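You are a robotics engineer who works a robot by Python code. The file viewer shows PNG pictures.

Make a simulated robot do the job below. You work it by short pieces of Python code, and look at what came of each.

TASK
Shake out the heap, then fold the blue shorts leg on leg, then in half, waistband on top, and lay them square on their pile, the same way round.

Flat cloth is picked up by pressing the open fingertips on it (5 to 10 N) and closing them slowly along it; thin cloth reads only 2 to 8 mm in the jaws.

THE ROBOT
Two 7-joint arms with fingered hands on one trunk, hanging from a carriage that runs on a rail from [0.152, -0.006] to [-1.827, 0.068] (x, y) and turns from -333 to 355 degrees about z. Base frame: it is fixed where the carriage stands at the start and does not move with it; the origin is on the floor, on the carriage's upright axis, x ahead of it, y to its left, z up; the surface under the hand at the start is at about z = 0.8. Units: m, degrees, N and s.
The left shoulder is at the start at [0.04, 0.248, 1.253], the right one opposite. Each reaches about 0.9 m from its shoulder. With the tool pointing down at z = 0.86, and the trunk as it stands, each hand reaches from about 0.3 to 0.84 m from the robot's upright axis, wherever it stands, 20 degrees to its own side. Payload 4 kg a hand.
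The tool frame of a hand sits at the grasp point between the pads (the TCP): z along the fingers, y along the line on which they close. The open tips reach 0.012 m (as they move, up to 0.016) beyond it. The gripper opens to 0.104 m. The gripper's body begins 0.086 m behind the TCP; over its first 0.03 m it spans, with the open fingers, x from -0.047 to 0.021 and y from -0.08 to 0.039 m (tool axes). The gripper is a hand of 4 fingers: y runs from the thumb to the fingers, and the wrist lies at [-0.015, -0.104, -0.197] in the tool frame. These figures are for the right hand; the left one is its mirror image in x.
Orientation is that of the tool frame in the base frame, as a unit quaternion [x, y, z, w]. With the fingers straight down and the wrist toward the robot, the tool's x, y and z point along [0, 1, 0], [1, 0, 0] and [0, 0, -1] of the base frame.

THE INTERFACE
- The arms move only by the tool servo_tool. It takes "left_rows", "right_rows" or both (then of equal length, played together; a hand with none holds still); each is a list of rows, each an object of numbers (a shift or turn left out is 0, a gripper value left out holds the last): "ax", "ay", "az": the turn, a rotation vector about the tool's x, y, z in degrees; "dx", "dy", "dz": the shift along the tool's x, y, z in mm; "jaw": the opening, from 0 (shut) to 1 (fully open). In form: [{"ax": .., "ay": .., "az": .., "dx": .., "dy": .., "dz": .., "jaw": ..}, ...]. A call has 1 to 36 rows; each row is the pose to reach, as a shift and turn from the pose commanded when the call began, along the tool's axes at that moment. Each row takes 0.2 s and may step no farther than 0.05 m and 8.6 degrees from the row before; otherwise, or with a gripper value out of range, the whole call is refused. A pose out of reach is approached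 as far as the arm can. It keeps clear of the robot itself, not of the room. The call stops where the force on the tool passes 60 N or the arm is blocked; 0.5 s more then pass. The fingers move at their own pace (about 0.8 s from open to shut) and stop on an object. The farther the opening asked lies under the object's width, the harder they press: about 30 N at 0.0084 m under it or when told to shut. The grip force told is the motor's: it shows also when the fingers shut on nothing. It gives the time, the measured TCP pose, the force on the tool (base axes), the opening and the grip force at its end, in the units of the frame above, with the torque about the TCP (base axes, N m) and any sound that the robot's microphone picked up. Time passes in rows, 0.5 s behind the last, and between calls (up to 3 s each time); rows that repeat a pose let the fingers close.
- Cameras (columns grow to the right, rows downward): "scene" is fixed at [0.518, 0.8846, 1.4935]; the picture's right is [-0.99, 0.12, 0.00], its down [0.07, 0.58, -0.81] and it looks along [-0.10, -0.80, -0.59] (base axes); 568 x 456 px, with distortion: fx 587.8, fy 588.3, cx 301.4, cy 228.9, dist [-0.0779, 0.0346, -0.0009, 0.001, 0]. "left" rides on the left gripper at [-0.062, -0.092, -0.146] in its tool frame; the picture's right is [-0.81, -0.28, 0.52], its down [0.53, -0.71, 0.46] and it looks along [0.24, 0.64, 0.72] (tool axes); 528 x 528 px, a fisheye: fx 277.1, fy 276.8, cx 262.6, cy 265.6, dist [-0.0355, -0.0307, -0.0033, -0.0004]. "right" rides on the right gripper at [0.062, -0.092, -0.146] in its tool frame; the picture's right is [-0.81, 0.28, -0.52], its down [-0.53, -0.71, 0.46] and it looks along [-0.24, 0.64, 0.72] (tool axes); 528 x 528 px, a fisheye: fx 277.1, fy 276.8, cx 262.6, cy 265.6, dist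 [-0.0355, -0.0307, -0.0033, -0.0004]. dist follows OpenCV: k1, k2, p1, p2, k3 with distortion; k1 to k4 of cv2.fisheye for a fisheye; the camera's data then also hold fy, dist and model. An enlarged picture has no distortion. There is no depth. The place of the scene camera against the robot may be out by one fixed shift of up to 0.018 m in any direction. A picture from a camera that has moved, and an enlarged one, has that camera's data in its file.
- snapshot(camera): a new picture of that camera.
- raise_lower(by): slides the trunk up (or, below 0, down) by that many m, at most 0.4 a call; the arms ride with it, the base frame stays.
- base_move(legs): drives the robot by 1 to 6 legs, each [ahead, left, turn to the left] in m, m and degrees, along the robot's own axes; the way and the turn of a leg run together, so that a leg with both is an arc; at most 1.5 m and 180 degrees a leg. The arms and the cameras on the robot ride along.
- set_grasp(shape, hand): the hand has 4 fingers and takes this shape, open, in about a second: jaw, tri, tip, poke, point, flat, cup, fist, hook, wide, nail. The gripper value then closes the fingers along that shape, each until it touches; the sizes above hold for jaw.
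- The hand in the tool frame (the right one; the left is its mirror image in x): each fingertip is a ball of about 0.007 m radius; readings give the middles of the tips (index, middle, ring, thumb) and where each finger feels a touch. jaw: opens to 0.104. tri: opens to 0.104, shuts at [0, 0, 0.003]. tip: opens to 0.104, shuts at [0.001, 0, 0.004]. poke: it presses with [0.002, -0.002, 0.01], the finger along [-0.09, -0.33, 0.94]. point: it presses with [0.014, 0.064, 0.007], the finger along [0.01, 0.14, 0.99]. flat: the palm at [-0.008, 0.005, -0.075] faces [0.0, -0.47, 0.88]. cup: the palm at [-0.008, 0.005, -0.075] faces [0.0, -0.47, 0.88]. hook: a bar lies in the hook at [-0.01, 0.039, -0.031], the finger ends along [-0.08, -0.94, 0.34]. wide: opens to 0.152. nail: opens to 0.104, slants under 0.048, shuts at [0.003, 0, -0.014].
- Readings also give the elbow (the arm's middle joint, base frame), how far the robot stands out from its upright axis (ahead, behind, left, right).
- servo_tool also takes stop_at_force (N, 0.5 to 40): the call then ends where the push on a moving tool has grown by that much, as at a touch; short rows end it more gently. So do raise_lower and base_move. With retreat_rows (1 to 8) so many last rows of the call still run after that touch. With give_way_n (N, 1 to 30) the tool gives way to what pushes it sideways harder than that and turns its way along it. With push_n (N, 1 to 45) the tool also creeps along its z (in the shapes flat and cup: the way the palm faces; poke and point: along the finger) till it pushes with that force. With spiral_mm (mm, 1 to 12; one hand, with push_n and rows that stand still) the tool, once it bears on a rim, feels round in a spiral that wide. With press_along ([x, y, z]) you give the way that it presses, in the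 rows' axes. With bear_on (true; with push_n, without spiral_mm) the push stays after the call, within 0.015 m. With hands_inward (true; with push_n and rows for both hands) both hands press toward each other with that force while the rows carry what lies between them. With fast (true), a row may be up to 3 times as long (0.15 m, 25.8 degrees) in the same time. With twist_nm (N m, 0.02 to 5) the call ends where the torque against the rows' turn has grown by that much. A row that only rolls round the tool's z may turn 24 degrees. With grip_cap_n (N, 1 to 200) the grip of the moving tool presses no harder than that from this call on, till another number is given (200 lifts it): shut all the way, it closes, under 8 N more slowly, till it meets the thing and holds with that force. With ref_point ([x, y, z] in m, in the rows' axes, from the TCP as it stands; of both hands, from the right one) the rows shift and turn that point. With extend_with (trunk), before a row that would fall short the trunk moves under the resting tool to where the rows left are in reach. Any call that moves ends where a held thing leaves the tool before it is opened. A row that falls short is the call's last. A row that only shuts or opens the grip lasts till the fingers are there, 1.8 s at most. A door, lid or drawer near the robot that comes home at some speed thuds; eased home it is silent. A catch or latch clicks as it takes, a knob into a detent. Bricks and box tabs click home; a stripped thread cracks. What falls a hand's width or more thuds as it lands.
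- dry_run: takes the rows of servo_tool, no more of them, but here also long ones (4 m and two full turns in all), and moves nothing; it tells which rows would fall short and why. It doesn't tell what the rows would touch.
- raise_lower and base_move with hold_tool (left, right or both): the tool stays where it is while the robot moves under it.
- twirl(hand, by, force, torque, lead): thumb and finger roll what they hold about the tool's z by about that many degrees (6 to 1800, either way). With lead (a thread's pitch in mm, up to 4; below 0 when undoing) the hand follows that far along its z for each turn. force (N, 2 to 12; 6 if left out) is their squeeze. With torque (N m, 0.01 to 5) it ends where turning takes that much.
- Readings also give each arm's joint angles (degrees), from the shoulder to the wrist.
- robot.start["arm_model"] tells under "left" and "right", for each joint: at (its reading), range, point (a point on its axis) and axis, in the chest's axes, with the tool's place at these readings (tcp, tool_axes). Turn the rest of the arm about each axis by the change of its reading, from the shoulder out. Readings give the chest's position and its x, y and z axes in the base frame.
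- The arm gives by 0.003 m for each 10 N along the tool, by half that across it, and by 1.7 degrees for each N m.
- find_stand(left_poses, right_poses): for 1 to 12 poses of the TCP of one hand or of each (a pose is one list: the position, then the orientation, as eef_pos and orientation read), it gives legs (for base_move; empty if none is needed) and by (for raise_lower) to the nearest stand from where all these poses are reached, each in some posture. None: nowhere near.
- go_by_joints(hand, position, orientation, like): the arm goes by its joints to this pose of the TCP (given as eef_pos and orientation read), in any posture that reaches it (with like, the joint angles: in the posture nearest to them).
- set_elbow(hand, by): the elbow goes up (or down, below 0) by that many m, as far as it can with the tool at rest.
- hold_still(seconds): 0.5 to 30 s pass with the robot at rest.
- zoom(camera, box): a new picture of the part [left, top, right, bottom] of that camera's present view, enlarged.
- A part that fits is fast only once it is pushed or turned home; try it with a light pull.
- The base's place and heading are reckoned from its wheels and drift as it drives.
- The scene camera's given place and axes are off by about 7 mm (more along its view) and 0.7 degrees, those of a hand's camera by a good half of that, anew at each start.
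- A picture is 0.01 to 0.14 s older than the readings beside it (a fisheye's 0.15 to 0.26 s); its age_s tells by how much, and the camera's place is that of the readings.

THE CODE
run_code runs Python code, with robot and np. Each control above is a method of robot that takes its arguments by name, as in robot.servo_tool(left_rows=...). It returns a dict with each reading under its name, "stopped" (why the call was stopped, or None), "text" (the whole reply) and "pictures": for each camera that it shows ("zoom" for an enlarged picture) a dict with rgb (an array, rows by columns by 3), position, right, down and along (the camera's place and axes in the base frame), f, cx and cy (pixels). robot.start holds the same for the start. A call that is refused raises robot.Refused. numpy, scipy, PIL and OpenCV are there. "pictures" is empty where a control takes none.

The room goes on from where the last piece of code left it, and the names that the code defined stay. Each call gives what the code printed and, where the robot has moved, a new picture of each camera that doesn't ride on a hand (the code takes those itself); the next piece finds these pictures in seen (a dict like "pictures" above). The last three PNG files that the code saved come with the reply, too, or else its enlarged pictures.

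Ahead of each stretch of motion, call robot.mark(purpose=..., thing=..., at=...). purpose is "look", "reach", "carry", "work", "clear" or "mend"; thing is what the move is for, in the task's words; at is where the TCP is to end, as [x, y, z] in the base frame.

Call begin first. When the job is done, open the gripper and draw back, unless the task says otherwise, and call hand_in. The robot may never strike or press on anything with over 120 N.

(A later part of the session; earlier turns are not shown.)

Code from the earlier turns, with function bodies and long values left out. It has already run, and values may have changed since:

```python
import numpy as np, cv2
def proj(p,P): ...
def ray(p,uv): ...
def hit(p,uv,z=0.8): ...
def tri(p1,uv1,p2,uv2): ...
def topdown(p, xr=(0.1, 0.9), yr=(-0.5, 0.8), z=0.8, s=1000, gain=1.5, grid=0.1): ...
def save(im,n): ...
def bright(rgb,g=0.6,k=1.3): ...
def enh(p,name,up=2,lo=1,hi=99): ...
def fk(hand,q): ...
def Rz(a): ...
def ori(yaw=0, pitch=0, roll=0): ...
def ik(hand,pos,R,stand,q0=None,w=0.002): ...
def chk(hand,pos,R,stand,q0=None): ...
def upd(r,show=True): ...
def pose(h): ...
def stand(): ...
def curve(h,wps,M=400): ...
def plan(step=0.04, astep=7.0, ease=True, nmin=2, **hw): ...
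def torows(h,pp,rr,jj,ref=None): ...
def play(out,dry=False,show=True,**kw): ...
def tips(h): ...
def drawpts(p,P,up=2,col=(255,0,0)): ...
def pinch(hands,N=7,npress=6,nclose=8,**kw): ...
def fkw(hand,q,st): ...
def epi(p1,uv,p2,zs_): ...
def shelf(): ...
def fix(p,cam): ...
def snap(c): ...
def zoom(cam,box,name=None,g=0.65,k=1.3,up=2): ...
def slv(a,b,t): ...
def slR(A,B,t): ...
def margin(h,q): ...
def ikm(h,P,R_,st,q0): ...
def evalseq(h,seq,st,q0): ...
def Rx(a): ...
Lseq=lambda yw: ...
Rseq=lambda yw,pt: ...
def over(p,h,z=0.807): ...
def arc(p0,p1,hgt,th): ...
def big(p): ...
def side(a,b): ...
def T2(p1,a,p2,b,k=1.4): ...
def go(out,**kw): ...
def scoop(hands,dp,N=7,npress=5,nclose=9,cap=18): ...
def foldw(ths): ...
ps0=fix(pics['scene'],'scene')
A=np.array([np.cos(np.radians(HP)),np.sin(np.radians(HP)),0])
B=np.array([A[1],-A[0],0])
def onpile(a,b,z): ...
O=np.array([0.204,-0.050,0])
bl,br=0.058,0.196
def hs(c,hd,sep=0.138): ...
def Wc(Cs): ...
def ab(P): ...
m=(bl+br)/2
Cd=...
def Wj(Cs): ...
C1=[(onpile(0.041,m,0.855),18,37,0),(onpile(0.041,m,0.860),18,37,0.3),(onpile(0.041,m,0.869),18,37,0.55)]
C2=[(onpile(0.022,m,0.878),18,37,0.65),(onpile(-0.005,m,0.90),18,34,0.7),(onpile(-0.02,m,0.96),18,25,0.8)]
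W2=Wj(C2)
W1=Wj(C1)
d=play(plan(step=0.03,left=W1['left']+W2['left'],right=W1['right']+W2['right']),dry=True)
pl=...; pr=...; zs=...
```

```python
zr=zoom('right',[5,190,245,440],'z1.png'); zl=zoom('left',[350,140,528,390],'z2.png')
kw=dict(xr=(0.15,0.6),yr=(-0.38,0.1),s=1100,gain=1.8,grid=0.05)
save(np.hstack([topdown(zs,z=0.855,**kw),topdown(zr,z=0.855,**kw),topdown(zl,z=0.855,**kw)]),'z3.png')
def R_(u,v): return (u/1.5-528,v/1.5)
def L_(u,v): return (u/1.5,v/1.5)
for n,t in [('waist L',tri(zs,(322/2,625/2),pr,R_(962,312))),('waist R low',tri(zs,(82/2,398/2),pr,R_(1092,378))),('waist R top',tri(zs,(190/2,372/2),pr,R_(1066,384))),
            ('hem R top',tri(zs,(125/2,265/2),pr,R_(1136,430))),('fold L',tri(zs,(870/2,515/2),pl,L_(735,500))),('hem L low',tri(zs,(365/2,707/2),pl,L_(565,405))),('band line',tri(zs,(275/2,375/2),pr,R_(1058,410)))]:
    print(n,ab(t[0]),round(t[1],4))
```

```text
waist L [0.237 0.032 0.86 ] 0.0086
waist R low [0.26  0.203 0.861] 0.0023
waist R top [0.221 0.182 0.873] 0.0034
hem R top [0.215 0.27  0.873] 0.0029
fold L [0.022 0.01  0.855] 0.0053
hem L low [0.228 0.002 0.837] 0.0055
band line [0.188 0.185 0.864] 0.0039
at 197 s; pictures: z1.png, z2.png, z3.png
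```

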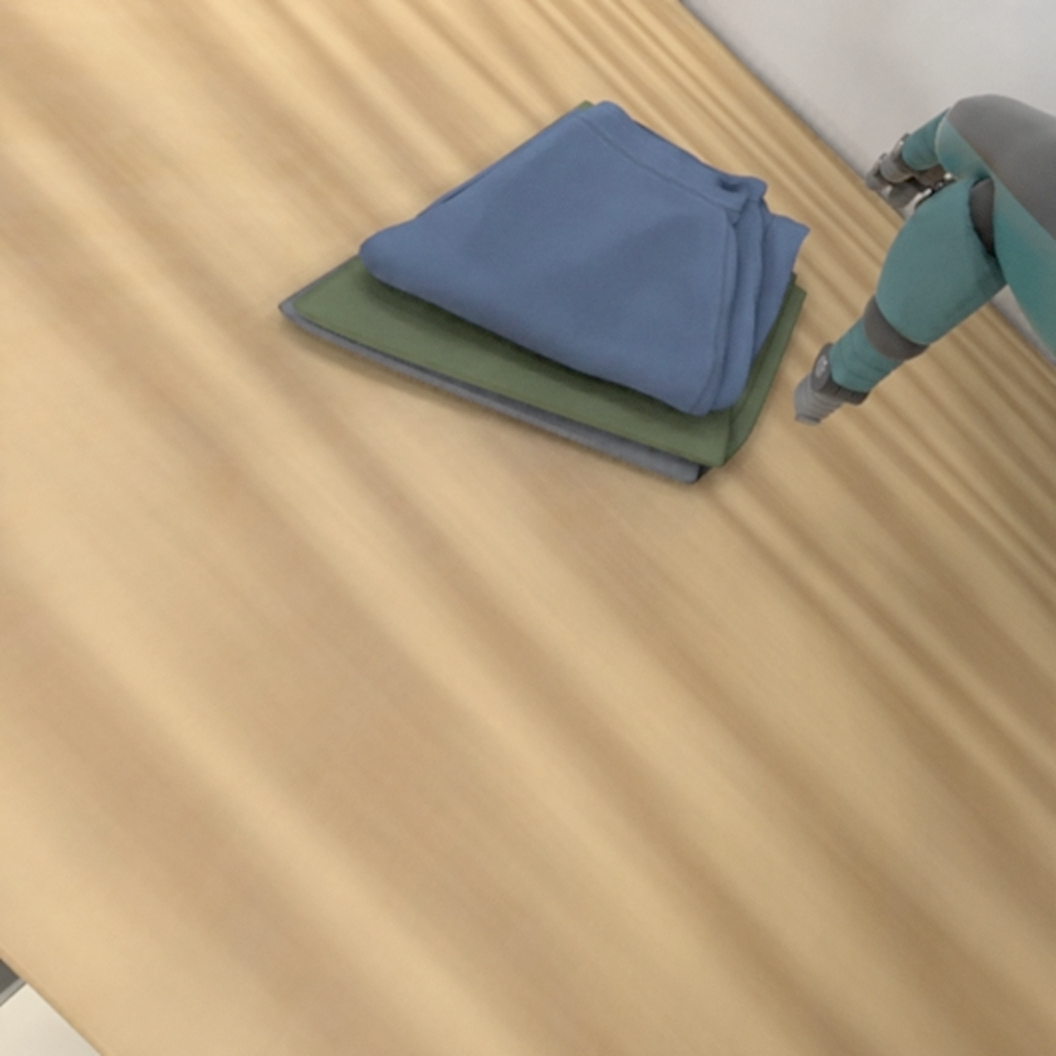

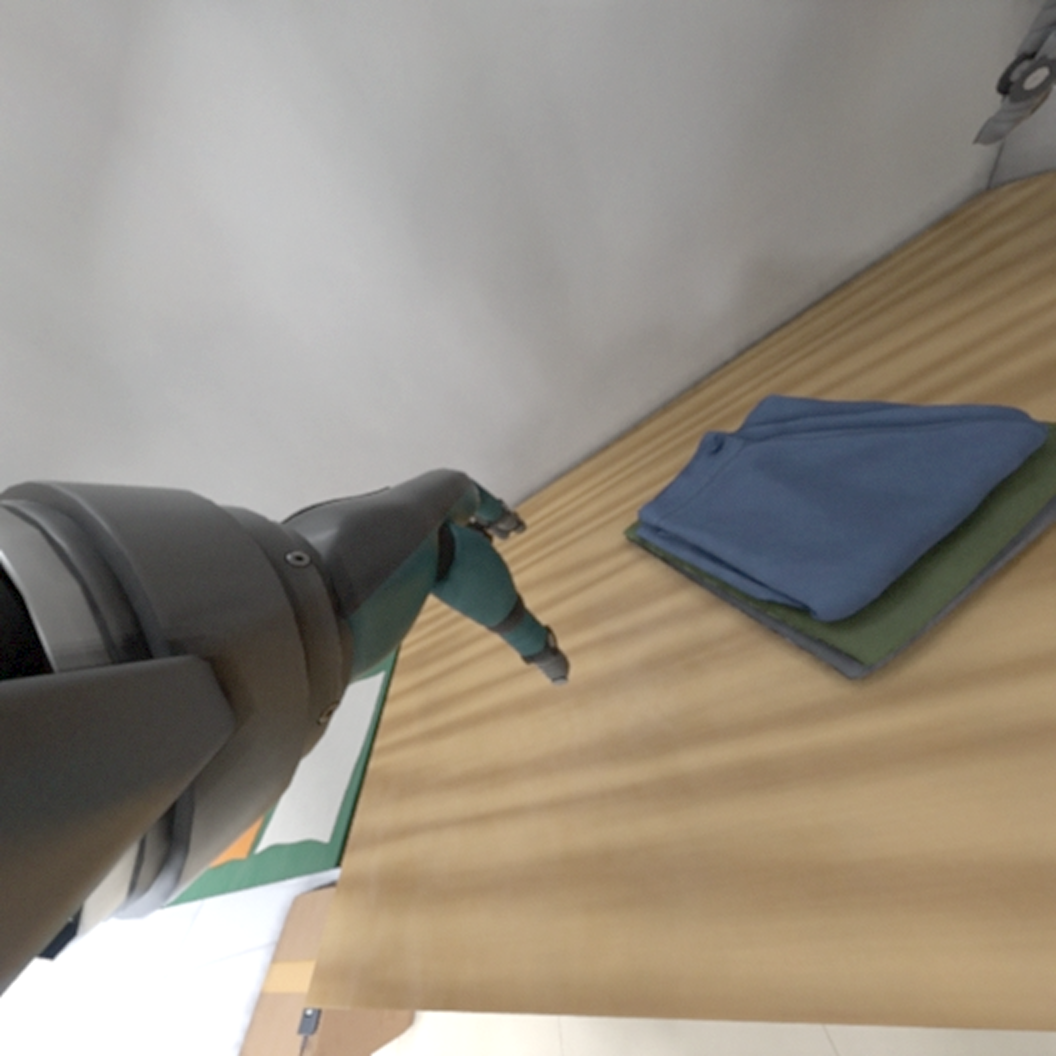

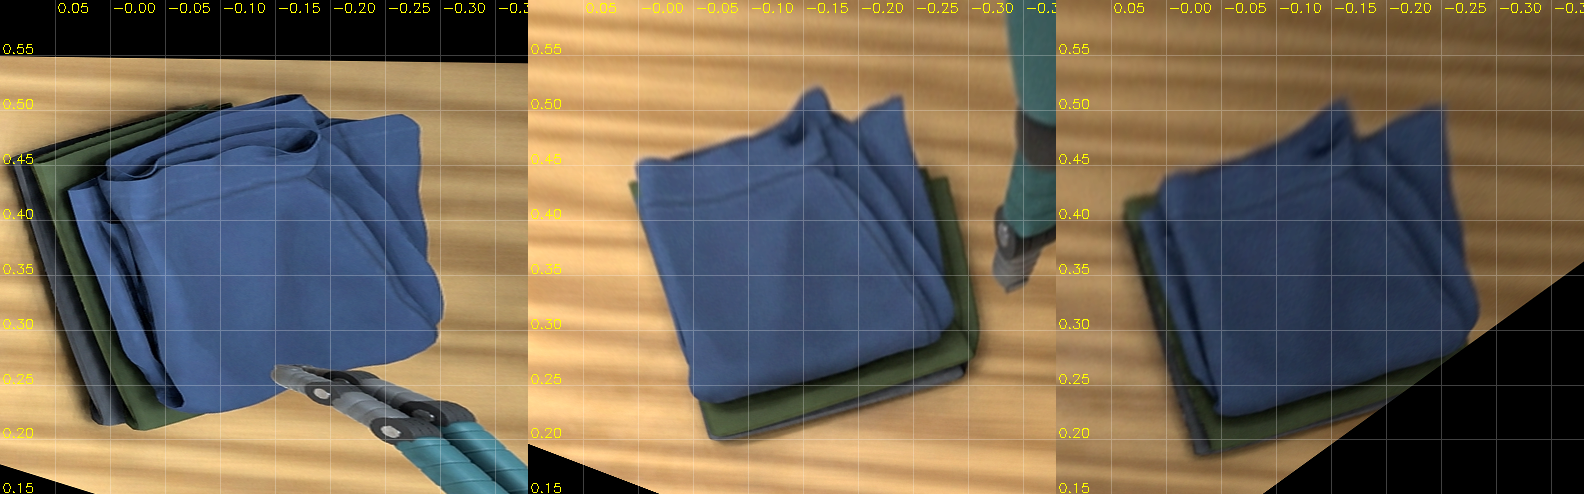

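```python
z=zoom('scene',[232,143,300,205],'z1.png',g=0.55)
z=zoom('right',[165,245,245,345],'z2.png',g=0.55)
z=zoom('right',[150,310,240,410],'z3.png',g=0.55)
```

```text
at 200 s; pictures: z1.png, z2.png, z3.png
```

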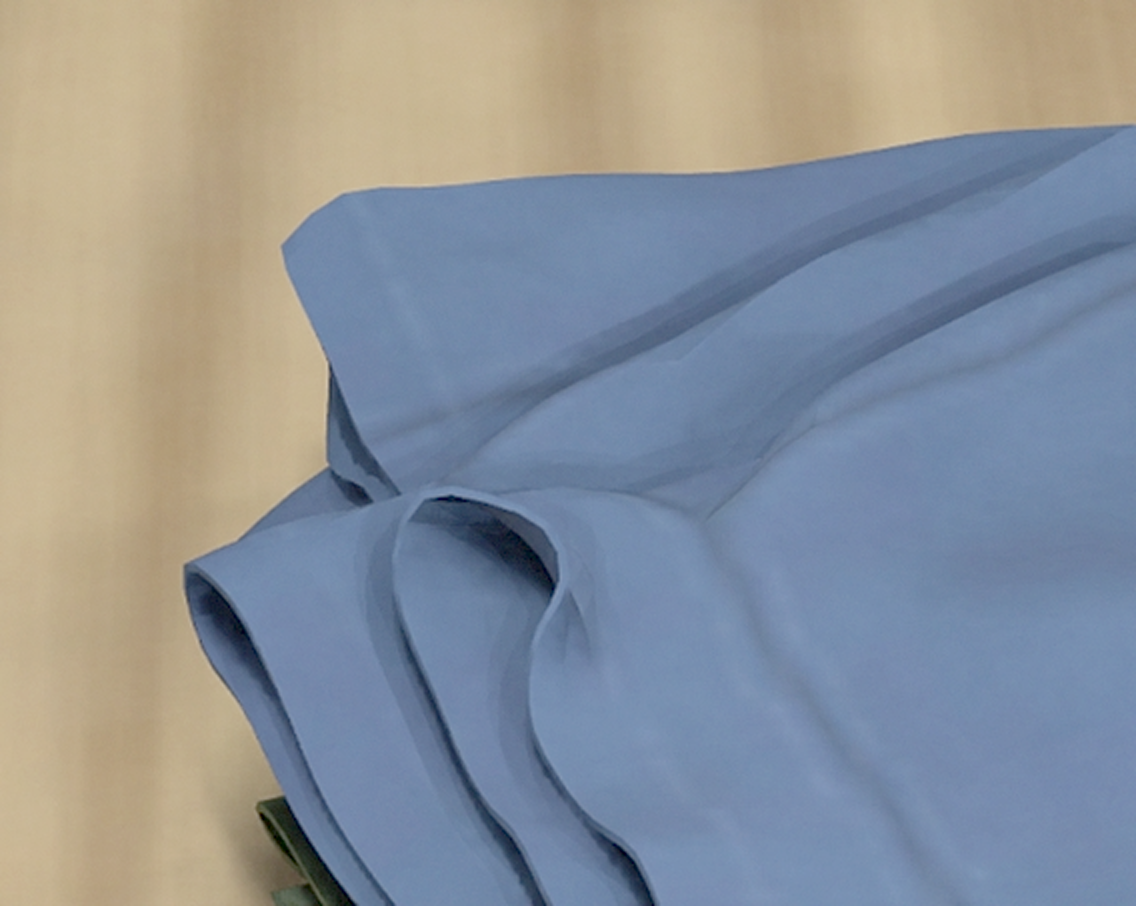

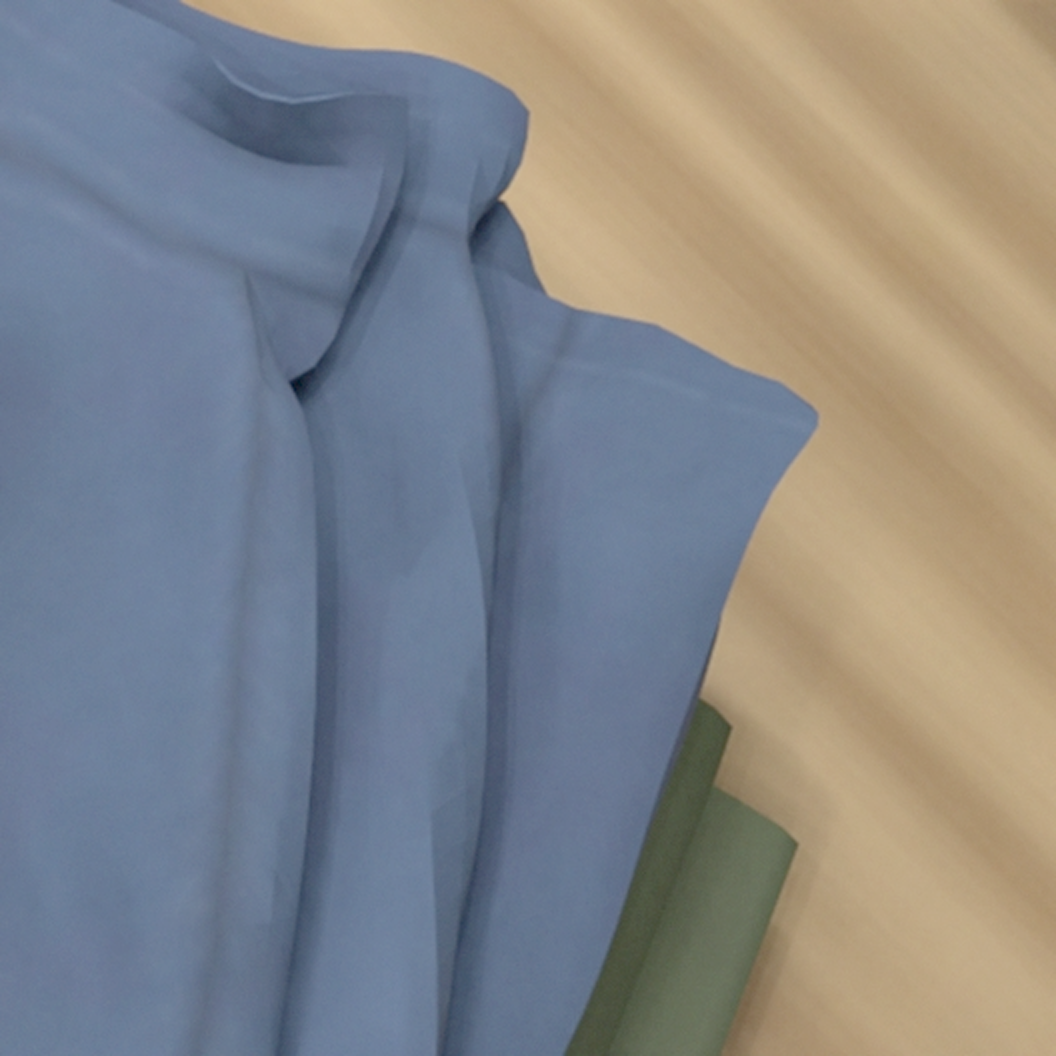

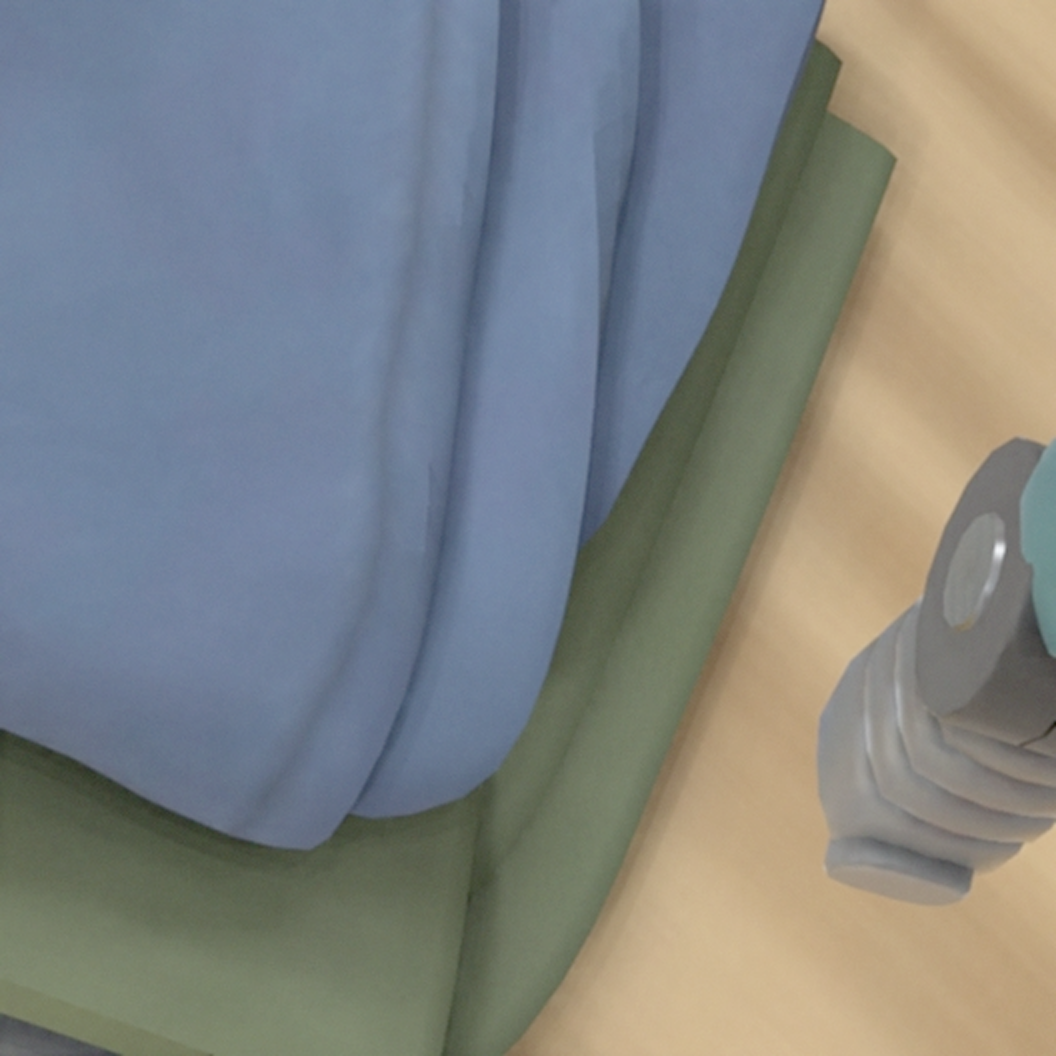

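```python
from PIL import Image
r = robot.snapshot(camera="scene")
p = r["pictures"]["scene"]
Image.fromarray(p["rgb"]).save("/tmp/final_scene.png")
print(r["text"][:1500])
import cv2
def proj_scene(P,p):
    d=np.array(P)-np.array(p["position"])
    x=d@np.array(p["right"]);y=d@np.array(p["down"]);z=d@np.array(p["along"])
    return p["cx"]+p["f"]*x/z, p["cy"]+p["f"]*y/z
c=proj_scene(onpile(0.13,0.14,0.85),p)
print(c)
box=[int(max(0,c[0]-120)),int(max(0,c[1]-100)),int(min(567,c[0]+120)),int(min(455,c[1]+90))]
z=robot.zoom(camera="scene",box=box)
Image.fromarray(z["pictures"]["zoom"]["rgb"]).save("/tmp/final_zoom.png")
r=robot.snapshot(camera="left")
Image.fromarray(r["pictures"]["left"]["rgb"]).save("/tmp/final_left.png")
```

```text
taken
(np.float64(312.9744625774114), np.float64(185.63350183912627))
at 203 s; pictures: final_scene.png, final_zoom.png, final_left.png
```

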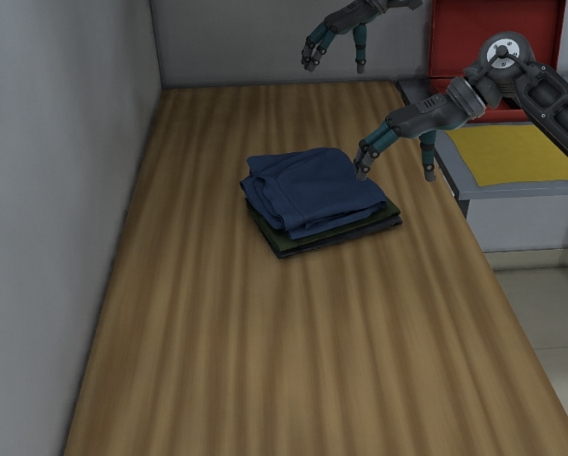

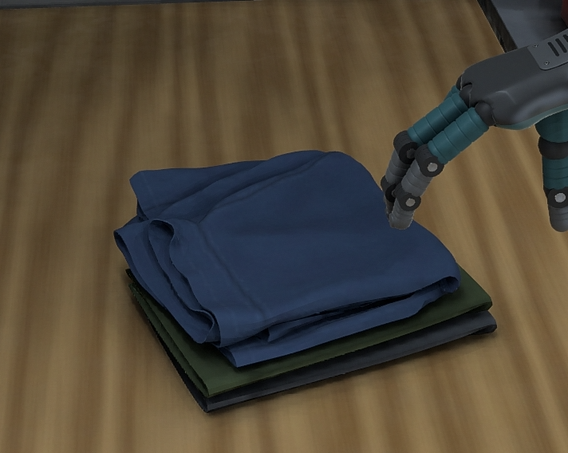

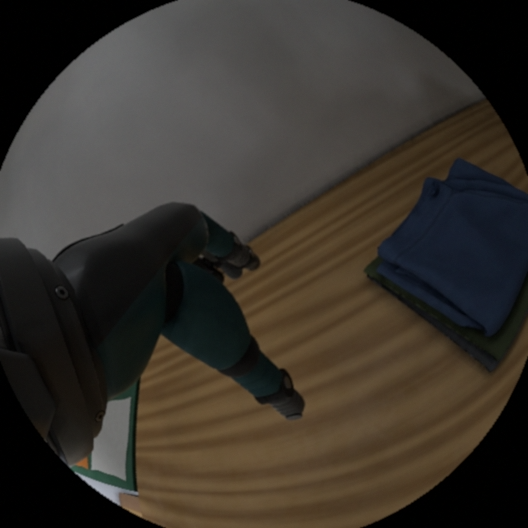

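Request:
hand_in()

```text
Handed in.
```

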